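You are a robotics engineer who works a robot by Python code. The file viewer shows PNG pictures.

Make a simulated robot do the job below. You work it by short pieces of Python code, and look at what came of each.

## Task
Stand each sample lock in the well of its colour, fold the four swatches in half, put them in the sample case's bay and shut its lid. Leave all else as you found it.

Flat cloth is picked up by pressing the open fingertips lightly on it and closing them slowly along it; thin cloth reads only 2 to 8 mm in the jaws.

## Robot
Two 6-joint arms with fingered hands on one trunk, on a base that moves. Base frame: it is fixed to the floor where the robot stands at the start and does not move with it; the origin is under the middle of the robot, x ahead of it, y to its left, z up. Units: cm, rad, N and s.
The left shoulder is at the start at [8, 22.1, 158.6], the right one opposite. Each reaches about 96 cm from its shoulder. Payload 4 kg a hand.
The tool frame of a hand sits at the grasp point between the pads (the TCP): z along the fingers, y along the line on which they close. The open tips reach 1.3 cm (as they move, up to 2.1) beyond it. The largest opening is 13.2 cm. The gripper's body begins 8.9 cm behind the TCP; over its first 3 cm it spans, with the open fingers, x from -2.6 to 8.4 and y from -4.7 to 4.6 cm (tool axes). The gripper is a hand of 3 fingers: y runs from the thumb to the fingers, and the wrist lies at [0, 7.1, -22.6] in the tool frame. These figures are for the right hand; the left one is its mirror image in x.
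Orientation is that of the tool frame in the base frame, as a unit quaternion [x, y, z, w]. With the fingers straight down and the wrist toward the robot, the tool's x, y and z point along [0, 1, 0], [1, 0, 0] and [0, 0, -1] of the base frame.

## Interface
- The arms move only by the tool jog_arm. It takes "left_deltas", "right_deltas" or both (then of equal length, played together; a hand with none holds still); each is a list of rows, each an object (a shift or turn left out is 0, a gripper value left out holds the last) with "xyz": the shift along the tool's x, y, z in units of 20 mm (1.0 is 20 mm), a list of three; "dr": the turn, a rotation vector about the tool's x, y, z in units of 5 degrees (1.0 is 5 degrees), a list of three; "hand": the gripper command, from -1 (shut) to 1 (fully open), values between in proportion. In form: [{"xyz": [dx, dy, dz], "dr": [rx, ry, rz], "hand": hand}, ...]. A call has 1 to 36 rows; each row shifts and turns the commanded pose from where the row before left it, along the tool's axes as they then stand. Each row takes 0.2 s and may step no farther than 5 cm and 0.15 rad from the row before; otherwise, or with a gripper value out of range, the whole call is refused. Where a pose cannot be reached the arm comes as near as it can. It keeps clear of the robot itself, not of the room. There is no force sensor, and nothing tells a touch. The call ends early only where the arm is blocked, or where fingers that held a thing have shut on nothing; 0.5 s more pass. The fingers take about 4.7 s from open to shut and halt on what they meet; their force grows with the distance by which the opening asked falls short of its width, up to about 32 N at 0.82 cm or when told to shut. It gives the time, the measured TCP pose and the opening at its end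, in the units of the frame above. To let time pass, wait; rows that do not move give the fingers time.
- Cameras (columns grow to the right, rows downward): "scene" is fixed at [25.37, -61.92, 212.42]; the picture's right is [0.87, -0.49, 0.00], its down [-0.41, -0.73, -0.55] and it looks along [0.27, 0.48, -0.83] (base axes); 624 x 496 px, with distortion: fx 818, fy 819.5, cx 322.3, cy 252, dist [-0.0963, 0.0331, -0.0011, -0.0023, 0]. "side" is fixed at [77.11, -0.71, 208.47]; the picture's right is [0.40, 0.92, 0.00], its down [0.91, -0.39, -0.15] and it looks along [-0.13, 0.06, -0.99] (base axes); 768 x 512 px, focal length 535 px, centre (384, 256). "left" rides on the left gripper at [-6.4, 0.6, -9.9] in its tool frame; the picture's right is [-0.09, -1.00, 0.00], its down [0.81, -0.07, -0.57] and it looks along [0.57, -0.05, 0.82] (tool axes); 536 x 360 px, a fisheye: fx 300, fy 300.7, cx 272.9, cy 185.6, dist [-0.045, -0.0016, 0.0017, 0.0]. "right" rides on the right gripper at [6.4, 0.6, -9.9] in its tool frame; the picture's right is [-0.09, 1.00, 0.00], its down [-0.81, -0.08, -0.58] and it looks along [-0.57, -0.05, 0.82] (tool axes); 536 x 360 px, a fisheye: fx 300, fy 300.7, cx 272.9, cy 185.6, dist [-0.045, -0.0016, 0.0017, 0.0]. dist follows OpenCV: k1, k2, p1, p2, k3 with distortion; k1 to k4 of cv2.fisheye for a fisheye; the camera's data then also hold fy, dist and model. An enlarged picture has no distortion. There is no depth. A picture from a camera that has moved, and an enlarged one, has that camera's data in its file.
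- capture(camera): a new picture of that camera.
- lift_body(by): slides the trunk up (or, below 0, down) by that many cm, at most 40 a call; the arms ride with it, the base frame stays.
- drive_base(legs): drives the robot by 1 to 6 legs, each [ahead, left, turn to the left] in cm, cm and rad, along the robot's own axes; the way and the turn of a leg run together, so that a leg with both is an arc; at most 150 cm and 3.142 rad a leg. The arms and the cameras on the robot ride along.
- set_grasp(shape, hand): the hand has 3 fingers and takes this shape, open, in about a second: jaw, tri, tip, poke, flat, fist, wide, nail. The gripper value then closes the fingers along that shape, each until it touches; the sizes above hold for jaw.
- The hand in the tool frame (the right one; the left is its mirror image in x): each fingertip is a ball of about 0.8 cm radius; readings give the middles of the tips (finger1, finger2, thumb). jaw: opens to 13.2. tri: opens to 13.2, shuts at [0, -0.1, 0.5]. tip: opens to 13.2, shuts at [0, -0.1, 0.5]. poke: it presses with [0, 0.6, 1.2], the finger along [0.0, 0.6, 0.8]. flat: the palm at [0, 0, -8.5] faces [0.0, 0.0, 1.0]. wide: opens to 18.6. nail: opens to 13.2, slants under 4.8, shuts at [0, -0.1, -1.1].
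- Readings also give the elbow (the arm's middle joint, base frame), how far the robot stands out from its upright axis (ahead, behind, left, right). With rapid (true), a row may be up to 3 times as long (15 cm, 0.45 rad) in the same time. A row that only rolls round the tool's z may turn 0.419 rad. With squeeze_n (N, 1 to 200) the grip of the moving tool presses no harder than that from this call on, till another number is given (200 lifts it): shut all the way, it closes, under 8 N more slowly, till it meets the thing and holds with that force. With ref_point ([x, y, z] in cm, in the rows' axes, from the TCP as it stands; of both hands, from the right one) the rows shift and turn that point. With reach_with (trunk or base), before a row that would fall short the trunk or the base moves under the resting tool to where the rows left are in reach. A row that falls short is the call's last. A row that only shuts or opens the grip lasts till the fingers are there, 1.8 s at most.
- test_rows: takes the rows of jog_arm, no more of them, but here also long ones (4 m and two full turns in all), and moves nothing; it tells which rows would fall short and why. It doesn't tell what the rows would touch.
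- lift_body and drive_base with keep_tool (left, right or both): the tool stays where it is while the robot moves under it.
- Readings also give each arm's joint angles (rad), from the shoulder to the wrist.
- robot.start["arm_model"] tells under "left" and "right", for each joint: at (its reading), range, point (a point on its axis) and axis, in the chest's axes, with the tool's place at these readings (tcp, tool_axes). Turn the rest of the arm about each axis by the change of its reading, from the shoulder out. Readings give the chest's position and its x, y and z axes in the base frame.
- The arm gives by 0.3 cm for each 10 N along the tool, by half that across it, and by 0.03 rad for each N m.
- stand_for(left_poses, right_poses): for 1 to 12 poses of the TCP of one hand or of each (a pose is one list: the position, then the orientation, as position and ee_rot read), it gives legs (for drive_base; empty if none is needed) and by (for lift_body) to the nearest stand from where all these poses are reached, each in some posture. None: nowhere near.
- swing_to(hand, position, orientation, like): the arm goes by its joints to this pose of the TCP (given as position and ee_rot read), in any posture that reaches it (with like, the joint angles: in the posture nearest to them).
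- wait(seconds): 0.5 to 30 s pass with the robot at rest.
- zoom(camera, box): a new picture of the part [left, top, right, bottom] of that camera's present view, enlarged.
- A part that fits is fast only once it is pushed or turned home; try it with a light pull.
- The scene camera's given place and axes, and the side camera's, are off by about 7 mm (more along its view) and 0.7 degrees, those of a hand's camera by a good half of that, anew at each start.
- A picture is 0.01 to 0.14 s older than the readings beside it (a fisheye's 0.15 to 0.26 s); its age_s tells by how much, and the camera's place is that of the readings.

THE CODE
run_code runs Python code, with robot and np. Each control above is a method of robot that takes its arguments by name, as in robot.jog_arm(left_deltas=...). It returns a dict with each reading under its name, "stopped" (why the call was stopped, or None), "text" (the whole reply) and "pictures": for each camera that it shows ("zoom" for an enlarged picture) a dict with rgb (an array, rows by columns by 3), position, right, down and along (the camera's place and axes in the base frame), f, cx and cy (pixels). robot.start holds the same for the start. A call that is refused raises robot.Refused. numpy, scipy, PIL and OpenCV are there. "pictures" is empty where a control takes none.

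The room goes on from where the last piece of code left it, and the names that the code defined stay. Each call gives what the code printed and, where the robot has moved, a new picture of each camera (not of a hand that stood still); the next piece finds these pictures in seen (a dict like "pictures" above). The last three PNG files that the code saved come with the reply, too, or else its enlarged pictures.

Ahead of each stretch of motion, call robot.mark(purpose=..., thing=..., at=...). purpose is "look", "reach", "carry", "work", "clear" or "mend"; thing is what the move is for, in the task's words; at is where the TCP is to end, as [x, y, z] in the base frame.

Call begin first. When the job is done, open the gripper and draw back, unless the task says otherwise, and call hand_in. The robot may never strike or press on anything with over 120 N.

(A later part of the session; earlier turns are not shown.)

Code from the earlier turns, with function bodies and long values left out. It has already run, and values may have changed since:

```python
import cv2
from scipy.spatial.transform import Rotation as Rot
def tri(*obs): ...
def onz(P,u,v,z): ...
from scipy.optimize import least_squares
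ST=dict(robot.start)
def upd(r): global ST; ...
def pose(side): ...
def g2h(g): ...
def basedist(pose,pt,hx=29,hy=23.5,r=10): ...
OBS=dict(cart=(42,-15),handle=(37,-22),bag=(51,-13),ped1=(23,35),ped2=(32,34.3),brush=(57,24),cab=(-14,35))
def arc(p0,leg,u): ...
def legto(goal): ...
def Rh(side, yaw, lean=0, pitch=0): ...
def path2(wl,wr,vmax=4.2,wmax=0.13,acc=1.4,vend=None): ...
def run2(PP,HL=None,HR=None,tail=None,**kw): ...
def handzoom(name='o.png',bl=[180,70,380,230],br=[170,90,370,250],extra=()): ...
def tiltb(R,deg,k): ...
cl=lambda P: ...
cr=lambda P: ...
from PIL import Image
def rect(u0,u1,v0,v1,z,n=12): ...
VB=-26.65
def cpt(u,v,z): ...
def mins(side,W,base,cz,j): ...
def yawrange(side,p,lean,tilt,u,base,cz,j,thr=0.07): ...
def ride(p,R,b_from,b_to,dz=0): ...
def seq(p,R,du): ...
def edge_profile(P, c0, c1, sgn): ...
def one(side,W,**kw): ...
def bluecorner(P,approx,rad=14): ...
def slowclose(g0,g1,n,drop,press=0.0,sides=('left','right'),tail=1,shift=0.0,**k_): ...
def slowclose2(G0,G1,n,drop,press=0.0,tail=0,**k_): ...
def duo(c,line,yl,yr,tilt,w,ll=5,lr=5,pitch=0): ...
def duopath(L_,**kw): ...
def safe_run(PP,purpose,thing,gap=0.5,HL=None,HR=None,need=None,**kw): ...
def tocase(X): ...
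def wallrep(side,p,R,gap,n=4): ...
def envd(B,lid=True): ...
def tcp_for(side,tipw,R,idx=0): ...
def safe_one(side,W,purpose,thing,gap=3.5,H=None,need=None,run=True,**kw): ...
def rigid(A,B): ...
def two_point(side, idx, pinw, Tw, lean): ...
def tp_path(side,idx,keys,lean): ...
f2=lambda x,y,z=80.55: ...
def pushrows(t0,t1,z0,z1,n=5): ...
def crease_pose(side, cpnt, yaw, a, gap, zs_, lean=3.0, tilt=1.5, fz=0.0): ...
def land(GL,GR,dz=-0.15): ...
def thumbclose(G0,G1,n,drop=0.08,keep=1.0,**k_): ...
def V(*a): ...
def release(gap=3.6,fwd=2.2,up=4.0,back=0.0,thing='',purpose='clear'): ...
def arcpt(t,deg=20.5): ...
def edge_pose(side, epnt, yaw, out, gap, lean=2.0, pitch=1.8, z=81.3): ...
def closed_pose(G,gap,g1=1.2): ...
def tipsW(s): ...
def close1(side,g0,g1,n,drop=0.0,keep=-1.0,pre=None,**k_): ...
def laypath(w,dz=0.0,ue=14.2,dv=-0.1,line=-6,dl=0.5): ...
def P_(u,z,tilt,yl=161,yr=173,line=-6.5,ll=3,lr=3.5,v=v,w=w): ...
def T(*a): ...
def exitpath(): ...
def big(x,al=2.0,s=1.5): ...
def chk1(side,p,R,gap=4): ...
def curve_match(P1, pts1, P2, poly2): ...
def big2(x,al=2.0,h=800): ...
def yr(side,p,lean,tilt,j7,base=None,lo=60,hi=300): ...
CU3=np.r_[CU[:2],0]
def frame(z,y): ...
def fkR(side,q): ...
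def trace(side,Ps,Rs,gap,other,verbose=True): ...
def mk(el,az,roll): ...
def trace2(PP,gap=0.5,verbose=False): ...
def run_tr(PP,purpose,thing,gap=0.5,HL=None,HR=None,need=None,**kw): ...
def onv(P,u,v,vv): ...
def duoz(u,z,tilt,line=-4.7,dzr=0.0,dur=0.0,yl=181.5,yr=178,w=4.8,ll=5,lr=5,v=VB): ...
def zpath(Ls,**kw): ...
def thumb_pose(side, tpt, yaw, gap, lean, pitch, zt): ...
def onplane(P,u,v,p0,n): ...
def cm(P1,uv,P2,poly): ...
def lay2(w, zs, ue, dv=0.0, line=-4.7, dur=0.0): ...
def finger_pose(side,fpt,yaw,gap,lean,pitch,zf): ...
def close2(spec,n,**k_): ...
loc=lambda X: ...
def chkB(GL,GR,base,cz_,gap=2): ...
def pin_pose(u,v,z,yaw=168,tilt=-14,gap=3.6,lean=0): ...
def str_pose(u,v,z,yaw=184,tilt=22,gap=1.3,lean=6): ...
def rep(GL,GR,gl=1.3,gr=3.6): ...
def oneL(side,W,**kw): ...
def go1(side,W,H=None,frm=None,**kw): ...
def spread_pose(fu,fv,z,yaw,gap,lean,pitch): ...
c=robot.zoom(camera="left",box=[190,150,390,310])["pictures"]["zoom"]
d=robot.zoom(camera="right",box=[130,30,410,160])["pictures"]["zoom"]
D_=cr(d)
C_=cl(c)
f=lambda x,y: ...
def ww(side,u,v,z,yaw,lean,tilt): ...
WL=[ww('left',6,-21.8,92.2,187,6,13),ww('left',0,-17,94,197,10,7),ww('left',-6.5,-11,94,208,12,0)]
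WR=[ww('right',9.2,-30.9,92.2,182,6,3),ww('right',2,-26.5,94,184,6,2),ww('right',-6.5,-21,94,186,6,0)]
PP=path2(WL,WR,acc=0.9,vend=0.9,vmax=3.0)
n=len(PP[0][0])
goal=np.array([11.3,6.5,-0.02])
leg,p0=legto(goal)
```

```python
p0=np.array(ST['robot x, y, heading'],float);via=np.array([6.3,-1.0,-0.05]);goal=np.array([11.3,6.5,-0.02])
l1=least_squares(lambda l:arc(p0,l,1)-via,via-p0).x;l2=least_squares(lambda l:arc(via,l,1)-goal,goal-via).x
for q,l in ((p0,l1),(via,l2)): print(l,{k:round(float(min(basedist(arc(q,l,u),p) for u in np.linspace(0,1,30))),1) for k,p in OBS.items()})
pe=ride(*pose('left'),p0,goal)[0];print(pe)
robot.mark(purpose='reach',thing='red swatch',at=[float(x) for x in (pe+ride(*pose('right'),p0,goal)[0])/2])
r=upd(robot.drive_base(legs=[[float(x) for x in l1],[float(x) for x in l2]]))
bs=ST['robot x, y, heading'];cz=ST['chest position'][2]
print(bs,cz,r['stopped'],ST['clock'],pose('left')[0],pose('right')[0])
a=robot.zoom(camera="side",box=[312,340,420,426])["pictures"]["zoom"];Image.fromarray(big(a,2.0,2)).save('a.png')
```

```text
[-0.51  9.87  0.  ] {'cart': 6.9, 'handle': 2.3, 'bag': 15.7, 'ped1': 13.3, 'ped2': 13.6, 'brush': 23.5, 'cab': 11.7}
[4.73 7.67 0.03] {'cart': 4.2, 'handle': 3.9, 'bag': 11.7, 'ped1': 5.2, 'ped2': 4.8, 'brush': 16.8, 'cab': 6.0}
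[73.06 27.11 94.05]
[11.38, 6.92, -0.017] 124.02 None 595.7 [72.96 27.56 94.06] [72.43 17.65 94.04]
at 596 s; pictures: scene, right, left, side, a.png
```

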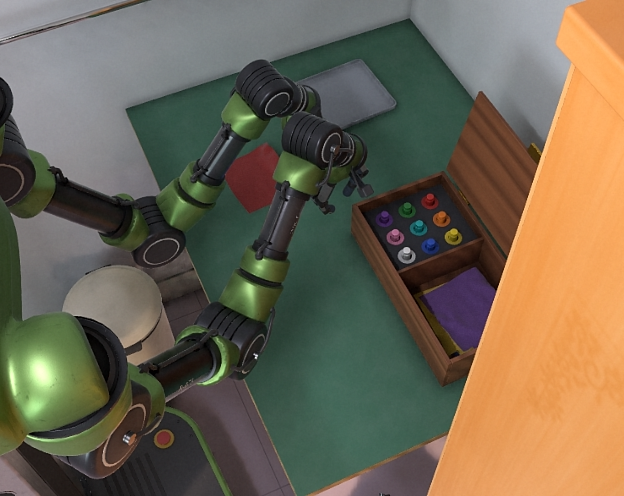

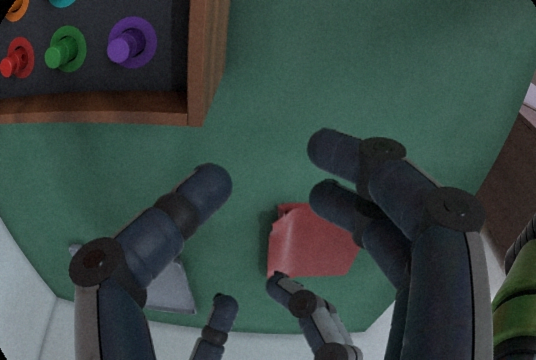

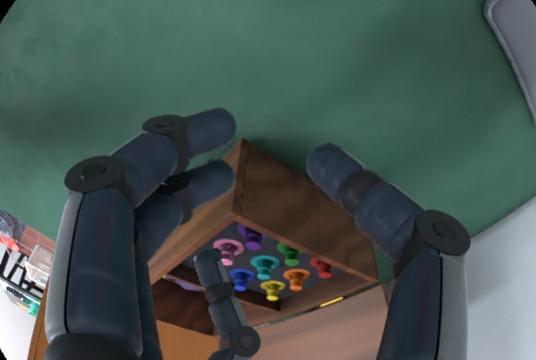

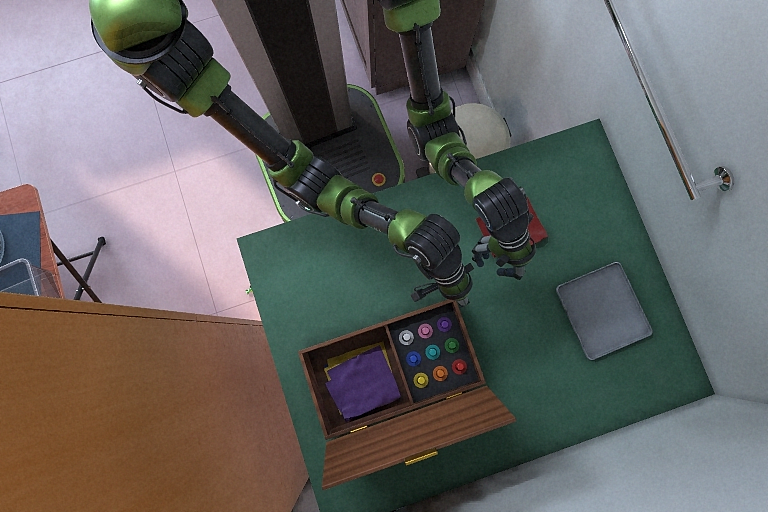

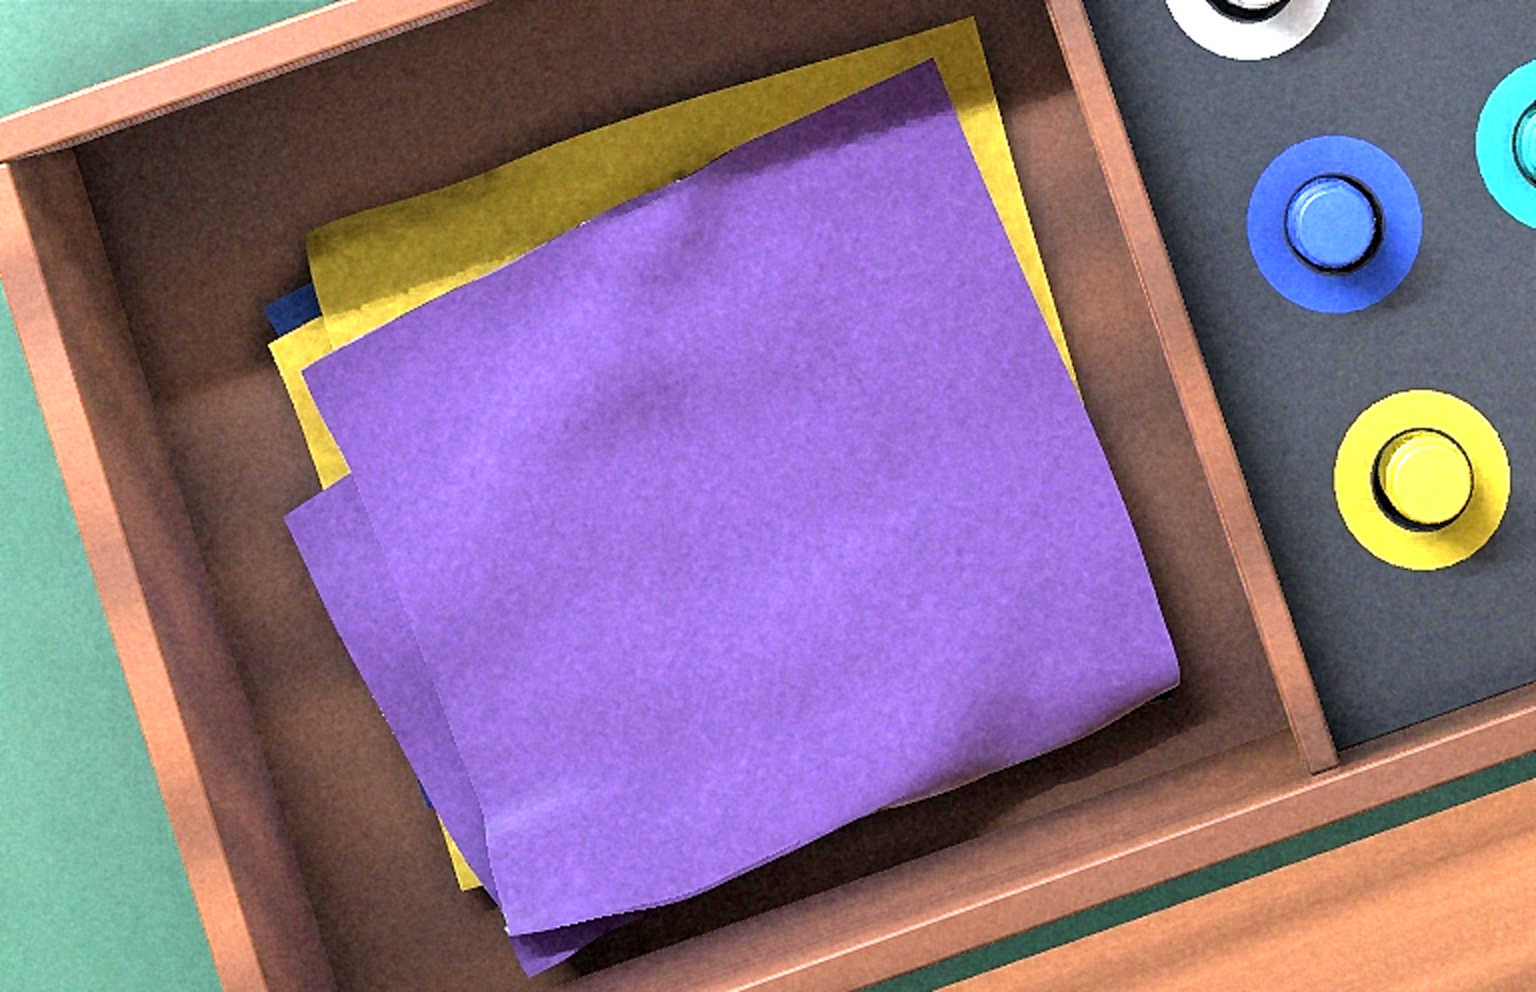

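```python
from scipy.optimize import brentq
def tipsT(side,gap):
    s=-1 if side=='left' else 1
    return np.array([1.2*s,gap/2+0.82,0.5]),np.array([-1.2*s,gap/2+0.82,0.5]),np.array([0,-gap/2-0.9,0.41])
def gpose(side,f1,zt,yaw,lean,gap):
    a,b,t=tipsT(side,gap)
    pit=brentq(lambda p:f1[2]+(Rh(side,yaw,lean,p)@(t-a))[2]-zt,-40,40);R=Rh(side,yaw,lean,pit);p=np.array(f1)-R@a
    return (p,R),round(pit,1),(p+R@b).round(2),(p+R@t).round(2)
for yl,ll,yr_,lr in [(208,12,183,5),(208,9,186,6),(208,8,190,6),(210,8,192,5),(206,9,186,6)]:
    for g in (3.0,0.8):
        L_=gpose('left',(68.1,43.7,81.1),80.9,yl,ll,g);R_=gpose('right',(68.1,33.2,81.1),80.9,yr_,lr,g)
        print(yl,ll,yr_,lr,g,L_[1:],R_[1:],L_[0][0].round(1),R_[0][0].round(1),rep(L_[0],R_[0],g,g))
d=robot.zoom(camera="right",box=[250,180,370,300])["pictures"]["zoom"];Image.fromarray(big(d,1.6,2)).save('b.png')
```

```text
208 12 183 5 3.0 (-6.7, array([69.2 , 41.63, 81.6 ]), array([72.84, 44.79, 80.9 ])) (-4.8, array([67.97, 35.59, 81.31]), array([72.74, 34.67, 80.9 ])) [70.7 43.8 81.6] [70.4 34.5 81.5] ([('left', 0.07, 'rail', 10.03), ('right', 0.16, 'walls', 8.02)], 3.03)
208 12 183 5 0.8 (-12.5, array([69.2 , 41.63, 81.6 ]), array([70.89, 43.74, 80.9 ])) (-9.0, array([67.97, 35.59, 81.31]), array([70.54, 34.55, 80.9 ])) [69.8 43.3 81.6] [69.3 34.4 81.5] ([('left', 0.07, 'rail', 9.29), ('right', 0.13, 'walls', 8.13)], 3.69)
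208 9 186 6 3.0 (-5.9, array([69.21, 41.61, 81.48]), array([72.84, 44.81, 80.9 ])) (-5.1, array([67.85, 35.57, 81.35]), array([72.66, 34.91, 80.9 ])) [70.7 43.8 81.5] [70.3 34.6 81.5] ([('left', 0.07, 'rail', 11.21), ('right', 0.17, 'walls', 7.78)], 2.32)
208 9 186 6 0.8 (-11.0, array([69.21, 41.61, 81.48]), array([70.88, 43.77, 80.9 ])) (-9.5, array([67.85, 35.57, 81.35]), array([70.46, 34.68, 80.9 ])) [69.8 43.3 81.5] [69.3 34.5 81.5] ([('left', 0.06, 'rail', 10.62), ('right', 0.14, 'walls', 7.85)], 2.8)
208 8 190 6 3.0 (-5.6, array([69.22, 41.6 , 81.43]), array([72.84, 44.81, 80.9 ])) (-5.1, array([67.69, 35.55, 81.35]), array([72.52, 35.23, 80.9 ])) [70.7 43.8 81.5] [70.2 34.8 81.5] ([('left', 0.07, 'rail', 11.61), ('right', 0.17, 'walls', 7.81)], 2.09)
208 8 190 6 0.8 (-10.5, array([69.22, 41.6 , 81.43]), array([70.88, 43.78, 80.9 ])) (-9.5, array([67.69, 35.55, 81.35]), array([70.35, 34.84, 80.9 ])) [69.8 43.3 81.5] [69.2 34.6 81.5] ([('left', 0.06, 'rail', 11.07), ('right', 0.14, 'walls', 7.86)], 2.47)
210 8 192 5 3.0 (-5.6, array([69.29, 41.64, 81.43]), array([72.8 , 44.98, 80.9 ])) (-4.8, array([67.6 , 35.54, 81.31]), array([72.45, 35.37, 80.9 ])) [70.7 43.9 81.5] [70.2 34.8 81.5] ([('left', 0.1, 'rail', 11.72), ('right', 0.17, 'walls', 8.07)], 1.68)
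210 8 192 5 0.8 (-10.5, array([69.29, 41.64, 81.43]), array([70.88, 43.87, 80.9 ])) (-9.0, array([67.6 , 35.54, 81.31]), array([70.29, 34.92, 80.9 ])) [69.8 43.3 81.5] [69.1 34.6 81.5] ([('left', 0.09, 'rail', 11.16), ('right', 0.14, 'walls', 8.11)], 2.07)
206 9 186 6 3.0 (-5.9, array([69.14, 41.57, 81.48]), array([72.87, 44.64, 80.9 ])) (-5.1, array([67.85, 35.57, 81.35]), array([72.66, 34.91, 80.9 ])) [70.7 43.7 81.5] [70.3 34.6 81.5] ([('left', 0.04, 'rail', 11.1), ('right', 0.17, 'walls', 7.78)], 2.43)
206 9 186 6 0.8 (-11.0, array([69.14, 41.57, 81.48]), array([70.89, 43.67, 80.9 ])) (-9.5, array([67.85, 35.57, 81.35]), array([70.46, 34.68, 80.9 ])) [69.8 43.2 81.5] [69.3 34.5 81.5] ([('left', 0.03, 'rail', 10.54), ('right', 0.14, 'walls', 7.85)], 2.88)
at 596 s; pictures: b.png
```

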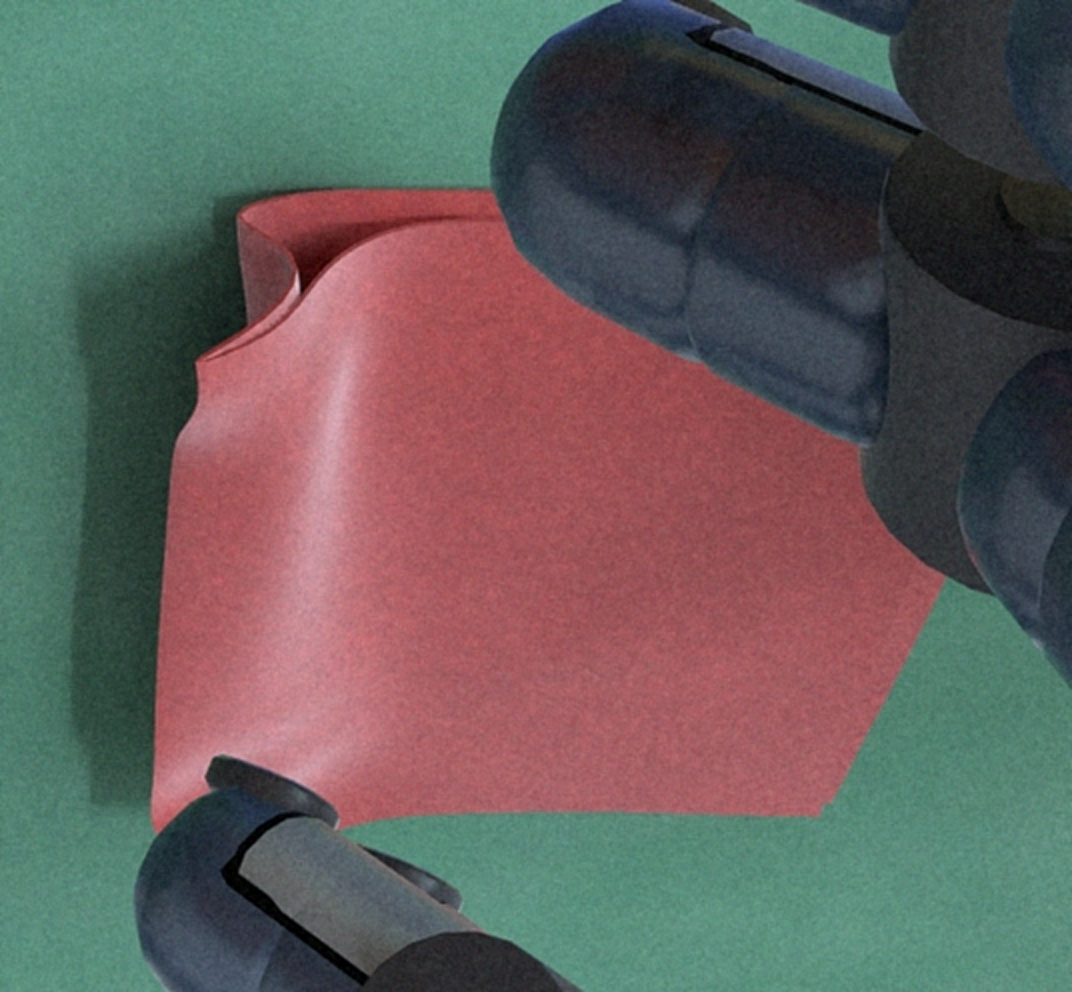

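```python
YL,LL,YR,LR=208.5,9,184,5
GL=gpose('left',(68.1,43.75,81.1),80.9,YL,LL,2.9)[0];GR=gpose('right',(68.15,33.25,81.1),80.9,YR,LR,2.9)[0]
up=lambda G,dz,dx=0,dy=0:(G[0]+[dx,dy,dz],G[1])
PP=path2([up(GL,8.5,0.6,-4.5),up(GL,4.2,0.2,-0.3),up(GL,2.2,0.05)],[up(GR,8.5,0.6,-4.7),up(GR,4.2,0.2,-0.3),up(GR,2.2,0.05)],acc=0.9,vend=0.45,vmax=3.2)
r=run_tr(PP,'reach','red swatch',3.0,need=dict(mL=0.03))
print(tipsW('left'),tipsW('right'))
L=handzoom('o.png',bl=[180,60,390,240],br=[160,70,370,250])
```

```text
{'mL': 0.08, 'mR': 0.19, 'arms': 1.8, 'env': 4.09, 'dmax': 9.91, 'n': 12.0}
left [70.76 43.94 83.8 ] err [0.03 0.09 0.06] ang 0.005 gap 2.81 [[-1.08, 2.25, 0.59], [1.23, 2.17, 0.37], [-0.01, -2.25, 0.44]]
right [70.46 34.64 83.73] err [0.04 0.06 0.02] ang 0.003 gap 2.94 [[1.16, 2.33, 0.52], [-1.19, 2.33, 0.47], [0.07, -2.42, 0.49]]
rows 12 t 598.8 stopped None
[[68.26 43.72 83.29]
 [69.43 41.8  83.86]
 [72.73 44.91 83.13]] [[68.18 33.35 83.31]
 [68.02 35.68 83.56]
 [72.82 34.79 83.03]]
at 599 s; pictures: scene, right, left, side, o.png
```

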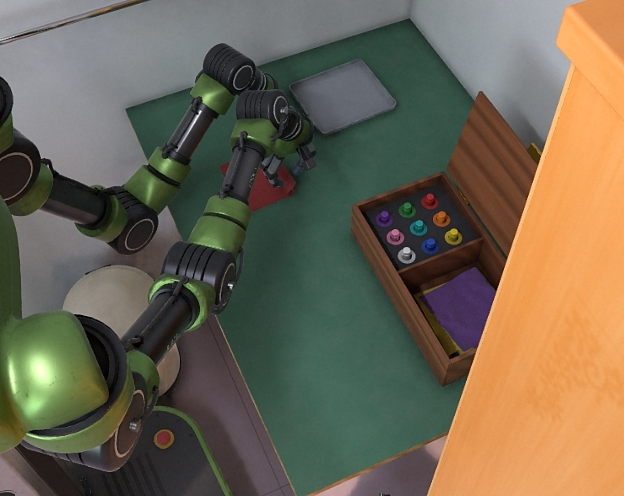

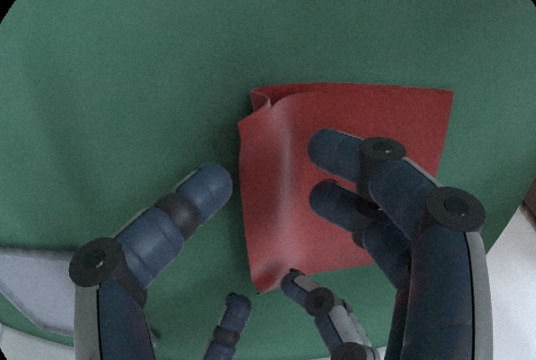

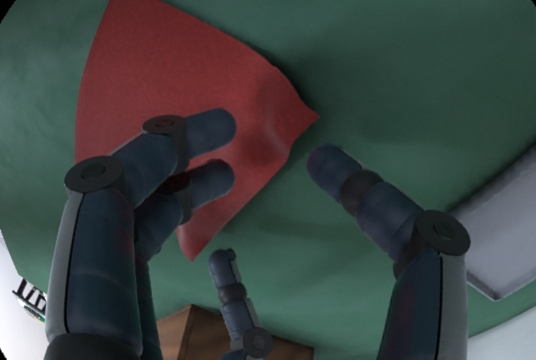

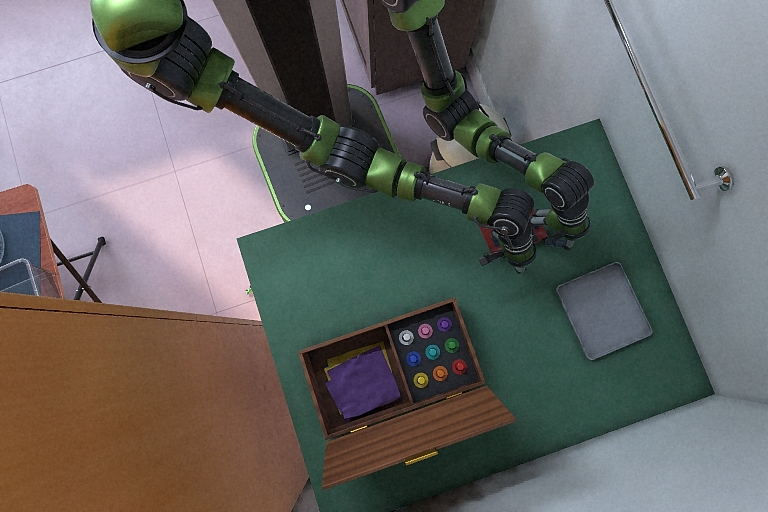

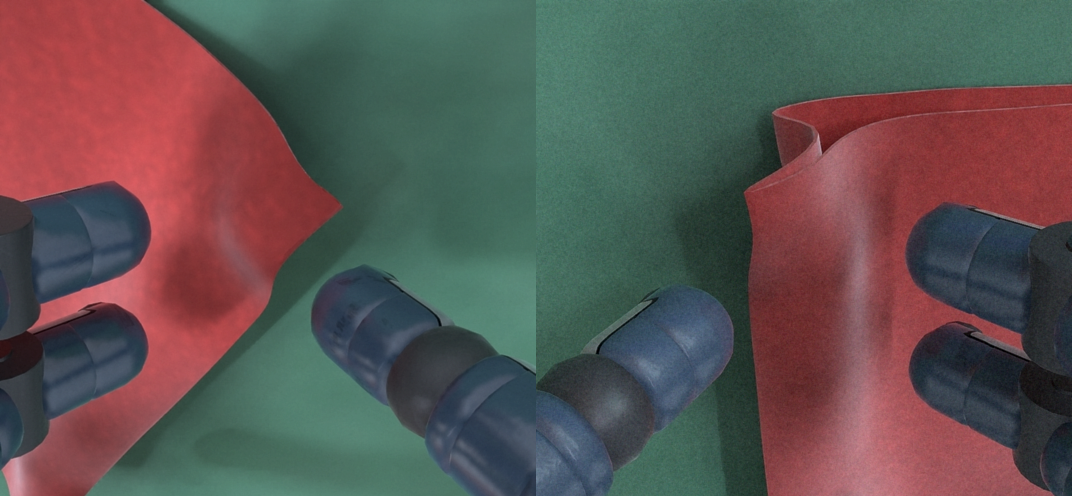

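```python
SL=cl(seen['left']);SR=cr(seen['right'])
print(tri((SR,238.5,122),(SL,192,261)),tri((SL,319,117),(SR,257,293)))
print('lower lobe R',onz(cr(L[1]),774-536,112,80.3),'open corner R',onz(SR,453,91,80.05))
for p in [(272,292),(235,345),(160,425)]: print(onz(cl(L[0]),*p,82.5))
for p in [(752,240),(750,320),(757,450)]: print(onz(cr(L[1]),p[0]-536,p[1],82.6))
```

```text
(array([71.54, 32.35, 82.63]), [0.04, 0.04]) (array([71.61, 45.85, 81.7 ]), [0.04, 0.04])
lower lobe R [71.04 32.05 80.3 ] open corner R [60.33 31.95 80.05]
[71.51 44.02 82.5 ]
[71.7  42.44 82.5 ]
[71.72 39.21 82.5 ]
[71.56 33.31 82.6 ]
[71.74 34.97 82.6 ]
[71.9  38.48 82.6 ]
at 599 s; pictures: none, as the robot has not moved
```

```python
GL=gpose('left',(68.05,43.45,81.1),80.9,YL,LL,2.9)[0];GR=gpose('right',(68.15,33.15,81.1),80.93,YR,LR,2.9)[0]
robot.mark(purpose='reach',thing='red swatch',at=[float(x) for x in (GL[0]+GR[0])/2])
r=land(GL,GR,-0.17)
print(tipsW('left'),tipsW('right'))
L=handzoom('o.png',bl=[180,60,390,240],br=[160,70,370,250])
```

```text
left [70.65 43.54 81.68] err [ 0.02 -0.01  0.31] ang 0.013 gap 2.88 [[-1.08, 2.25, 0.59], [1.23, 2.17, 0.37], [-0.01, -2.25, 0.44]]
right [70.38 34.39 81.64] err [ 0.01 -0.09  0.29] ang 0.006 gap 2.97 [[1.16, 2.33, 0.52], [-1.19, 2.33, 0.47], [-0.02, -2.35, 0.41]]
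rows 5 t 600.3 stopped None
[[68.15 43.35 81.14]
 [69.3  41.41 81.71]
 [72.63 44.49 81.04]] [[68.1  33.11 81.2 ]
 [67.94 35.44 81.47]
 [72.68 34.62 81.05]]
at 600 s; pictures: scene, right, left, side, o.png
```

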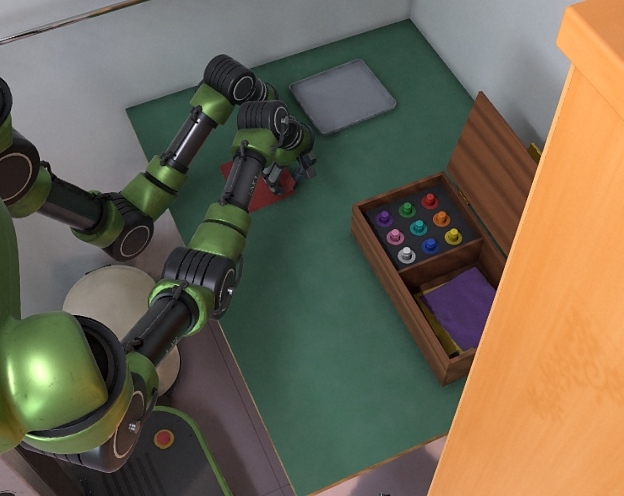

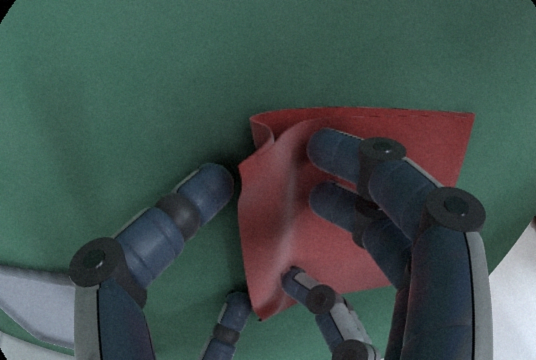

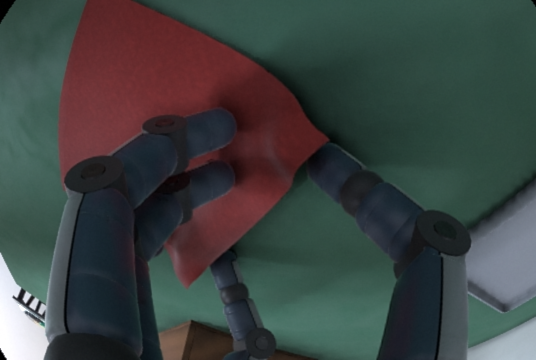

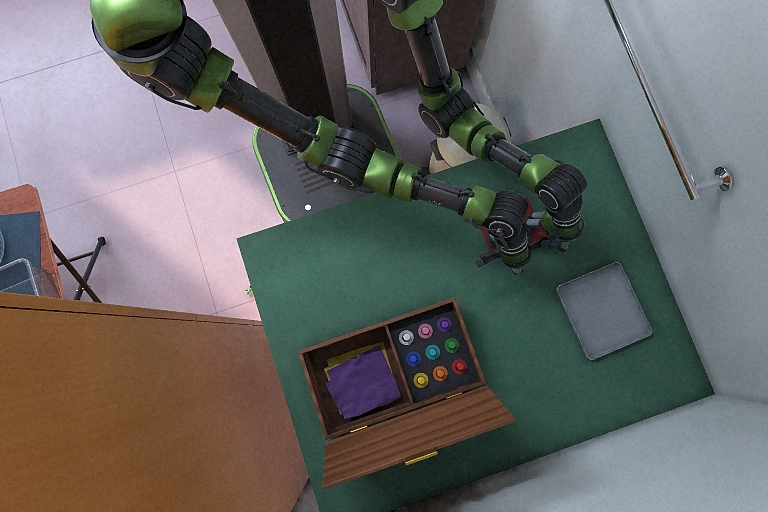

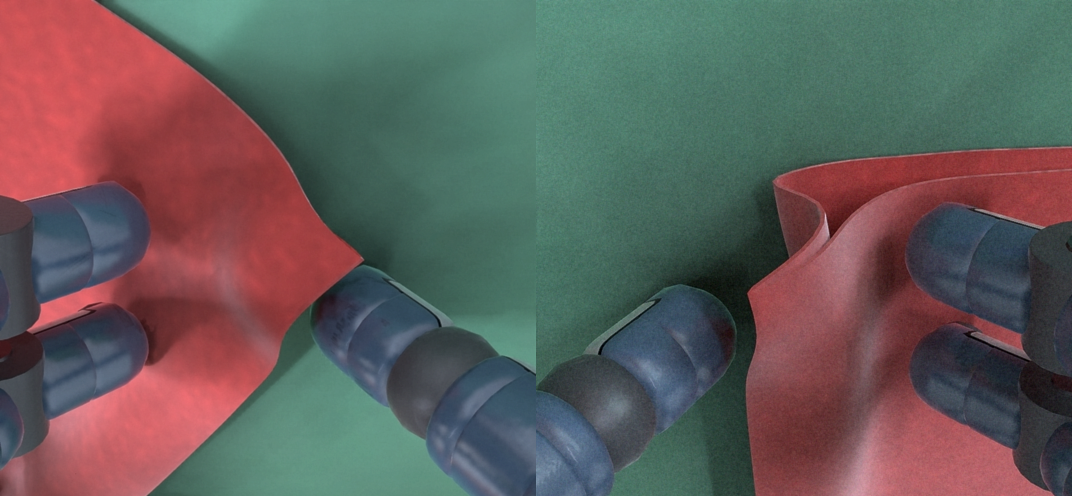

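```python
robot.mark(purpose='reach',thing='red swatch',at=[69.5,38.8,81.6])
r=thumbclose((2.9,2.95),(1.3,1.3),6,drop=-0.04,keep=1.0)
print(tipsW('left'),tipsW('right'))
L=handzoom('o.png',bl=[180,60,390,240],br=[160,70,370,250])
```

```text
left [69.97, 43.19, 81.5] 1.21 [[-1.15, 1.05, 0.38], [1.2, 1.11, 0.37], [-0.1, -1.17, 0.2]]
right [69.47, 34.32, 81.46] 0.97 [[1.22, 0.89, 0.28], [-1.25, 0.89, 0.38], [-0.01, -0.81, 0.18]]
602.1 None
[[68.5  43.64 81.05]
 [69.54 41.57 81.43]
 [70.96 43.77 81.17]] [[68.64 33.07 81.14]
 [68.47 35.53 81.27]
 [70.26 34.41 81.22]]
at 602 s; pictures: scene, right, left, side, o.png
```

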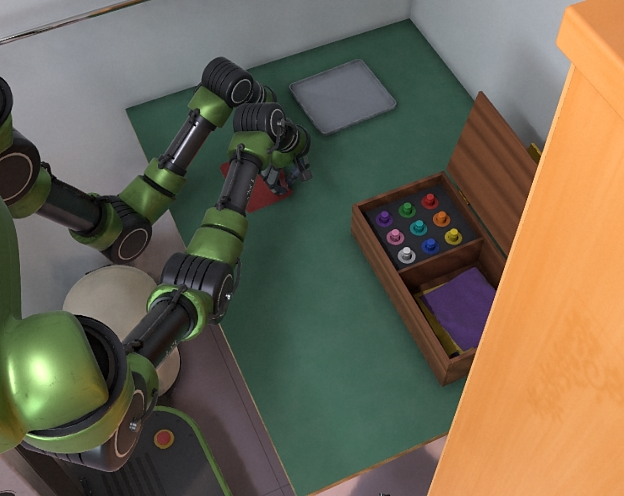

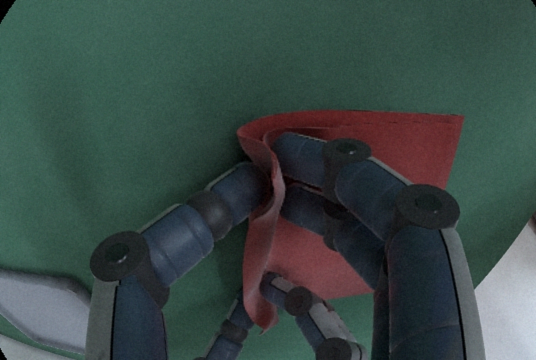

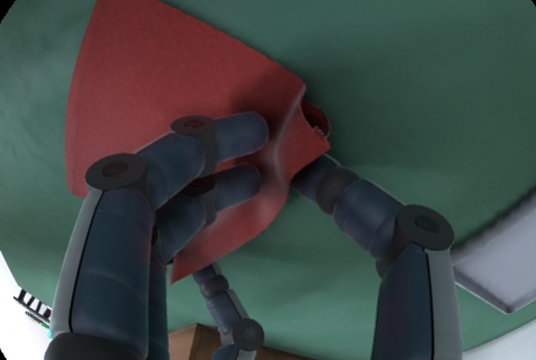

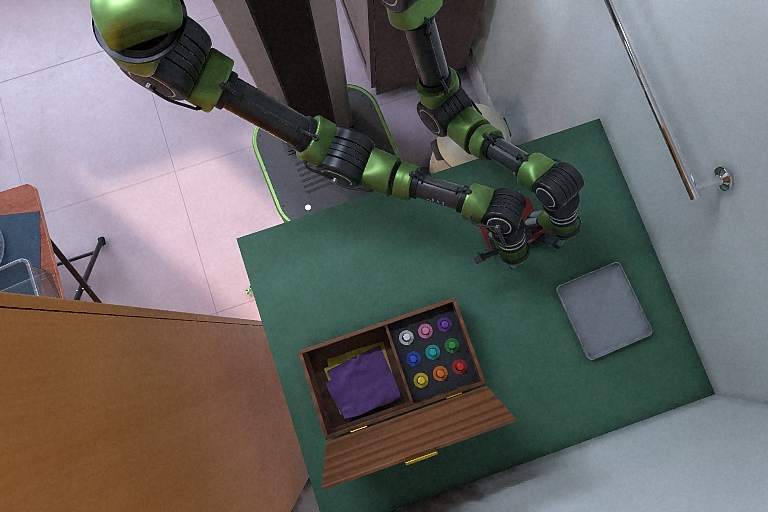

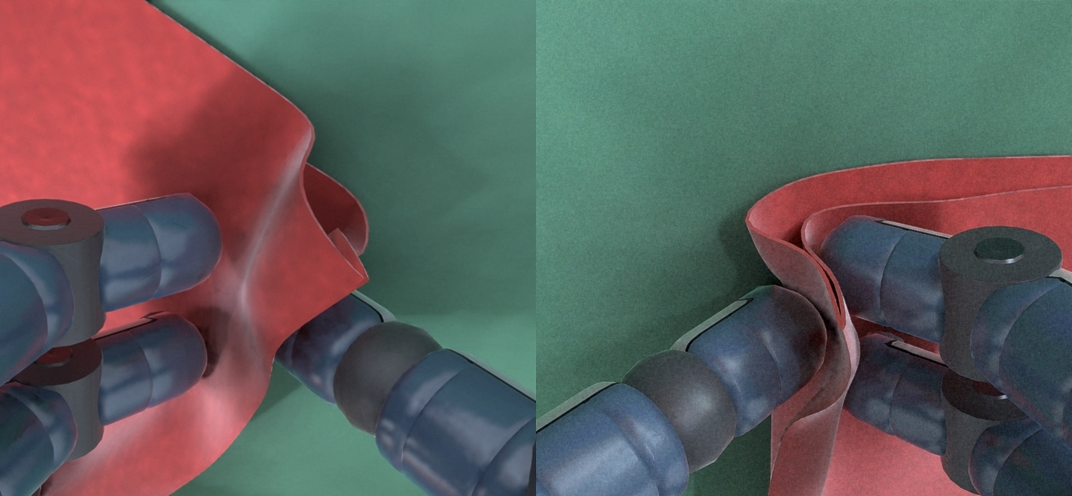

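```python
r=upd(robot.jog_arm(left_deltas=[{'hand':-1}],right_deltas=[{'hand':-1}],squeeze_n=10))
print(ST['left_finger_gap'],ST['right_finger_gap'],tipsW('left'),tipsW('right'),r['stopped'])
L=handzoom('o1.png',bl=[180,60,390,240],br=[160,70,370,250])
if min(ST['left_finger_gap'],ST['right_finger_gap'])>0.12:
    robot.mark(purpose='carry',thing='red swatch',at=[68.5,38.8,85])
    pL,RL=pose('left');pR,RR=pose('right')
    PP=path2([(pL+[-0.6,0,3.5],RL)],[(pR+[-0.4,0,3.5],RR)],acc=0.35,vend=0.6,vmax=1.0)
    r=run2(PP);L=handzoom('o.png',bl=[150,20,420,260],br=[150,40,420,270])
```

```text
0.72 0.66 [[68.74 43.86 81.09]
 [69.8  41.75 81.42]
 [70.62 43.49 81.27]] [[68.87 33.06 81.14]
 [68.6  35.51 81.4 ]
 [70.22 34.36 81.33]] None
left [69.29 43.17 84.83] err [ 0.01  0.05 -0.14] ang 0.003 gap 0.37 [[-1.19, 0.59, 0.46], [1.12, 0.69, 0.35], [0.03, -0.8, 0.23]]
right [69.13 34.34 84.89] err [ 0.05  0.01 -0.12] ang 0.001 gap 0.64 [[1.25, 0.67, 0.31], [-1.22, 0.78, 0.29], [0.0, -0.55, 0.12]]
rows 6 t 605.4 stopped None
at 606 s; pictures: scene, right, left, side, o1.png, o.png
```

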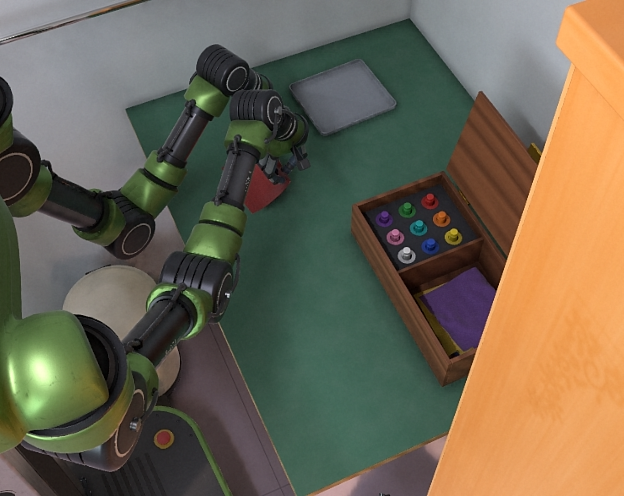

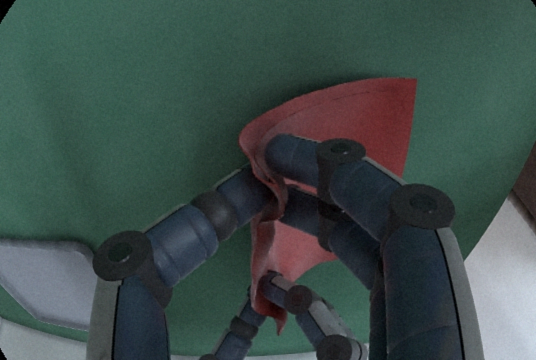

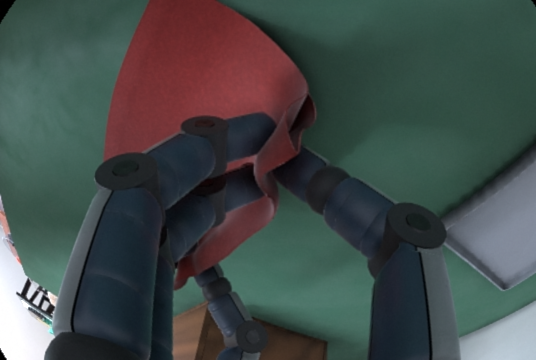

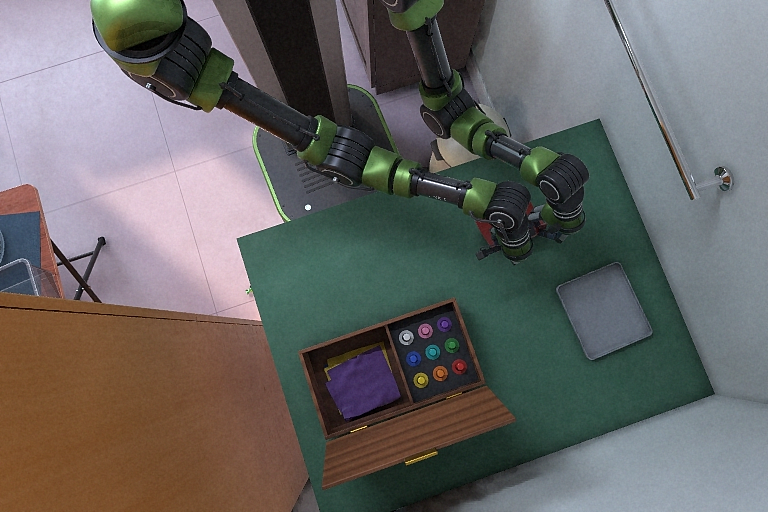

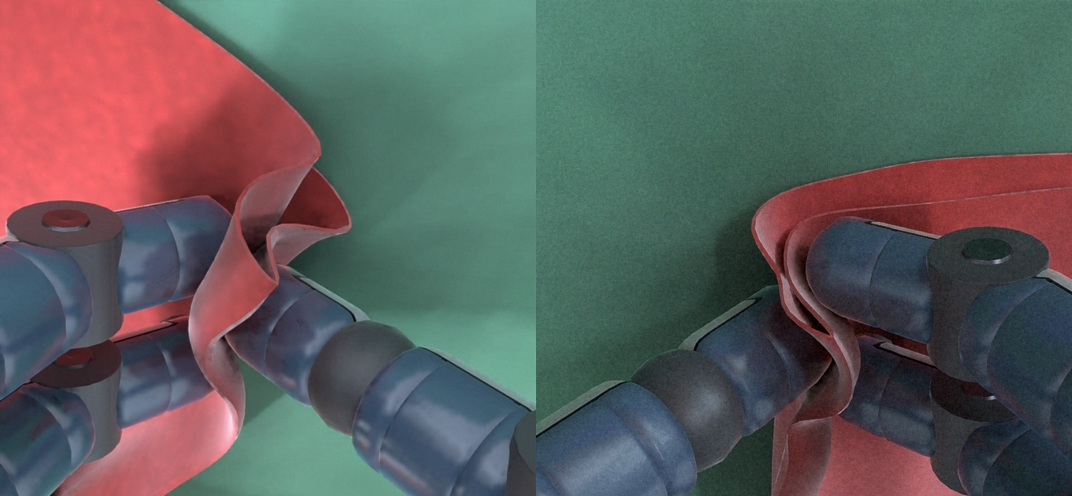

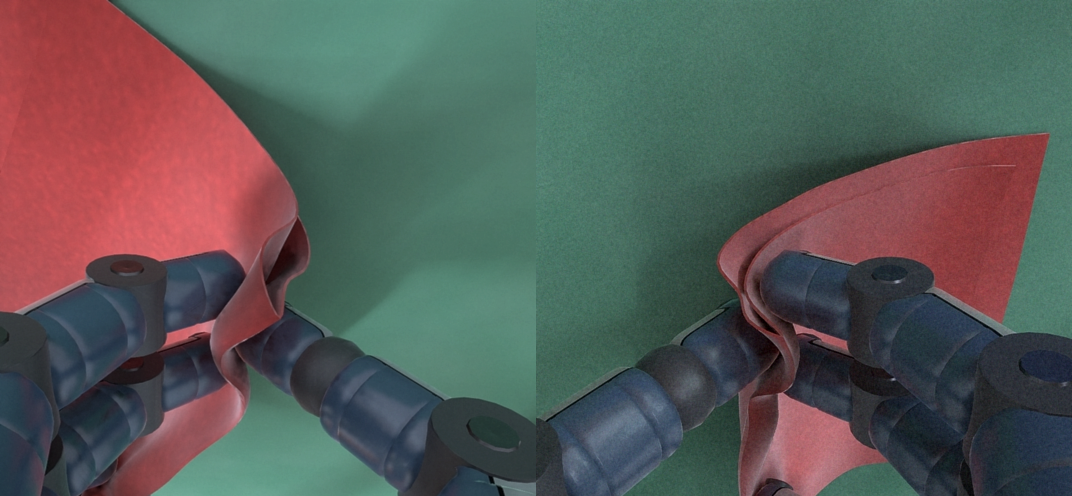

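```python
W=4.42
def dd(x,y,z,line,yl,yr_,tilt,ll,lr,pl=0,pr=0):
    a,b=duo(np.array([x,y,z],float),line,yl,yr_,tilt,W,ll,lr)
    return (a[0],a[1]@Rot.from_euler('x',pl,degrees=True).as_matrix()),(b[0],b[1]@Rot.from_euler('x',pr,degrees=True).as_matrix())
K=dict(w=W,yl=186,yr=170,ll=7,lr=5,v=VB+0.1)
Ls=[dd(67.3,38.6,90,-1,208,184,0,9,5,-4,-3),dd(65.5,36.5,94.5,-1,207,183,0,9,5,-2,-1),dd(65.5,27,96.3,-2,202,181,2,9,5),dd(65.5,10,96.5,-3.5,192,176,5,8,5),duoz(-8.5,96.5,7,**K)]
PP=zpath(Ls,vmax=3.0,acc=0.6,vend=0.35);print(trace2(PP,0.5,True))
for u,z,t in [(-3,96,6),(1.5,94.5,4),(5.3,92,2),(8.2,89,3),(11,86.5,7),(13.5,85.2,12),(14.8,84.9,21)]: print(u,rep(*duoz(u,z,t,**K),0.5,0.5))
```

```text
[-8.9 24.4 85.2] [-8.4 15.6 85.2] [ 0.08  0.3   1.45 10.12  8.83]
[-9.3 24.4 86.1] [-8.7 15.6 86.2] [ 0.08  0.33  1.37 10.83  8.83]
[-9.8 24.3 87.6] [-9.2 15.5 87.6] [ 0.08  0.39  1.26 11.71  8.83]
[-10.6  24.2  89.6] [-10.   15.3  89.6] [ 0.08  0.46  1.09 11.16  8.84]
[-11.6  23.6  92.1] [-11.   14.7  92.1] [ 0.08  0.49  0.92 10.23  8.84]
[-12.3  21.9  94.5] [-11.8  13.1  94.5] [ 0.09  0.41  0.7  10.78  8.84]
[-12.1  19.2  95.5] [-11.6  10.3  95.5] [ 0.11  0.36  0.71 13.22  8.84]
[-11.8  16.2  96. ] [-11.3   7.4  96. ] [ 0.13  0.33  0.73 13.47  8.84]
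[-11.5  13.3  96.3] [-11.1   4.4  96.3] [ 0.13  0.3   0.75 12.15  8.84]
[-11.3  10.3  96.4] [-10.9   1.5  96.4] [ 0.14  0.27  0.8  11.28  8.84]
[-11.    7.3  96.4] [-10.7  -1.5  96.4] [ 0.14  0.25  0.85 11.04  8.84]
[-10.7   4.3  96.4] [-10.4  -4.5  96.4] [ 0.15  0.24  0.91 10.88  8.84]
[-10.5   1.4  96.5] [-10.2  -7.5  96.5] [ 0.16  0.22  0.97 10.73  8.84]
[-10.2  -1.6  96.5] [-10.  -10.4  96.5] [ 0.17  0.21  1.03 10.57  8.84]
[-10.   -4.6  96.5] [ -9.8 -13.4  96.5] [ 0.19  0.21  1.09 10.41  8.84]
[-9.7 -7.6 96.5] [ -9.5 -16.4  96.5] [ 0.2   0.2   1.03 10.24  8.84]
[ -9.5 -10.5  96.5] [ -9.3 -19.4  96.5] [ 0.21  0.18  0.97 10.09  8.84]
[ -9.2 -13.2  96.5] [ -9.1 -22.   96.5] [0.23 0.16 0.92 9.95 8.84]
[ -9.  -15.5  96.5] [ -9.  -24.3  96.5] [0.24 0.13 0.87 9.83 8.84]
[ -8.9 -17.5  96.5] [ -8.8 -26.3  96.5] [0.25 0.12 0.83 9.73 8.84]
[ -8.8 -19.1  96.5] [ -8.7 -27.9  96.5] [0.26 0.1  0.8  9.65 8.84]
[ -8.6 -20.4  96.5] [ -8.6 -29.2  96.5] [0.27 0.09 0.77 9.59 8.84]
[ -8.6 -21.3  96.5] [ -8.6 -30.1  96.5] [0.28 0.08 0.75 9.55 8.84]
[ -8.5 -21.9  96.5] [ -8.5 -30.7  96.5] [0.28 0.07 0.74 9.52 8.84]
[ -8.5 -22.1  96.5] [ -8.5 -31.   96.5] [0.29 0.07 0.74 9.51 8.84]
{'mL': np.float64(0.08), 'mR': np.float64(0.07), 'arms': np.float64(0.7), 'env': np.float64(9.51), 'dmax': np.float64(8.84), 'n': 25}
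-3 ([('left', 0.38, 'walls', 6.25), ('right', 0.07, 'walls', 6.24)], 0.74)
1.5 ([('left', 0.46, 'walls', 4.08), ('right', 0.07, 'walls', 4.12)], 0.74)
5.3 ([('left', 0.48, 'walls', 3.25), ('right', 0.07, 'walls', 3.35)], 0.74)
8.2 ([('left', 0.51, 'walls', 3.19), ('right', 0.07, 'walls', 3.19)], 0.74)
11 ([('left', 0.38, 'walls', 3.03), ('right', 0.08, 'walls', 2.99)], 0.74)
13.5 ([('left', 0.31, 'walls', 1.53), ('right', 0.09, 'walls', 1.46)], 0.74)
14.8 ([('left', 0.36, 'walls', 1.32), ('right', 0.1, 'walls', 1.29)], 0.74)
at 606 s; pictures: none, as the robot has not moved
```

```python
K=dict(w=W,yl=185,yr=170,ll=8,lr=5.5,v=VB+0.1)
Ls=[dd(67.3,38.6,90,-1,208,184,0,10,5.5,-4,-3),dd(65.5,36.5,94.5,-1,207,183,0,10,6,-2,-1),dd(65.5,27,96.3,-2,202,181,2,10,6),dd(65.5,10,96.5,-3.5,192,176,5,9,5.5),duoz(-8.5,96.5,7,**K)]
PP=zpath(Ls,vmax=3.0,acc=0.6,vend=0.35)
r=run_tr(PP,'carry','red swatch',0.5)
b=robot.zoom(camera="scene",box=[320,270,430,380])["pictures"]["zoom"]
L=handzoom('o.png',bl=[150,20,420,260],br=[150,20,420,260]);Image.fromarray(big(b,1.8,2)).save('b.png')
```

```text
{'mL': 0.08, 'mR': 0.07, 'arms': 1.45, 'env': 9.51, 'dmax': 8.84, 'n': 25.0}
left [65.85 -3.29 96.49] err [ 0.08 -0.02 -0.01] ang 0.006 gap 0.29 [[-1.19, 0.59, 0.46], [1.12, 0.69, 0.35], [0.04, -0.78, 0.27]]
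right [ 65.14 -12.07  96.56] err [0.1  0.01 0.06] ang 0.007 gap 0.63 [[1.25, 0.67, 0.31], [-1.22, 0.78, 0.29], [0.0, -0.55, 0.12]]
rows 25 t 612.3 stopped None
at 613 s; pictures: scene, right, left, side, o.png, b.png
```

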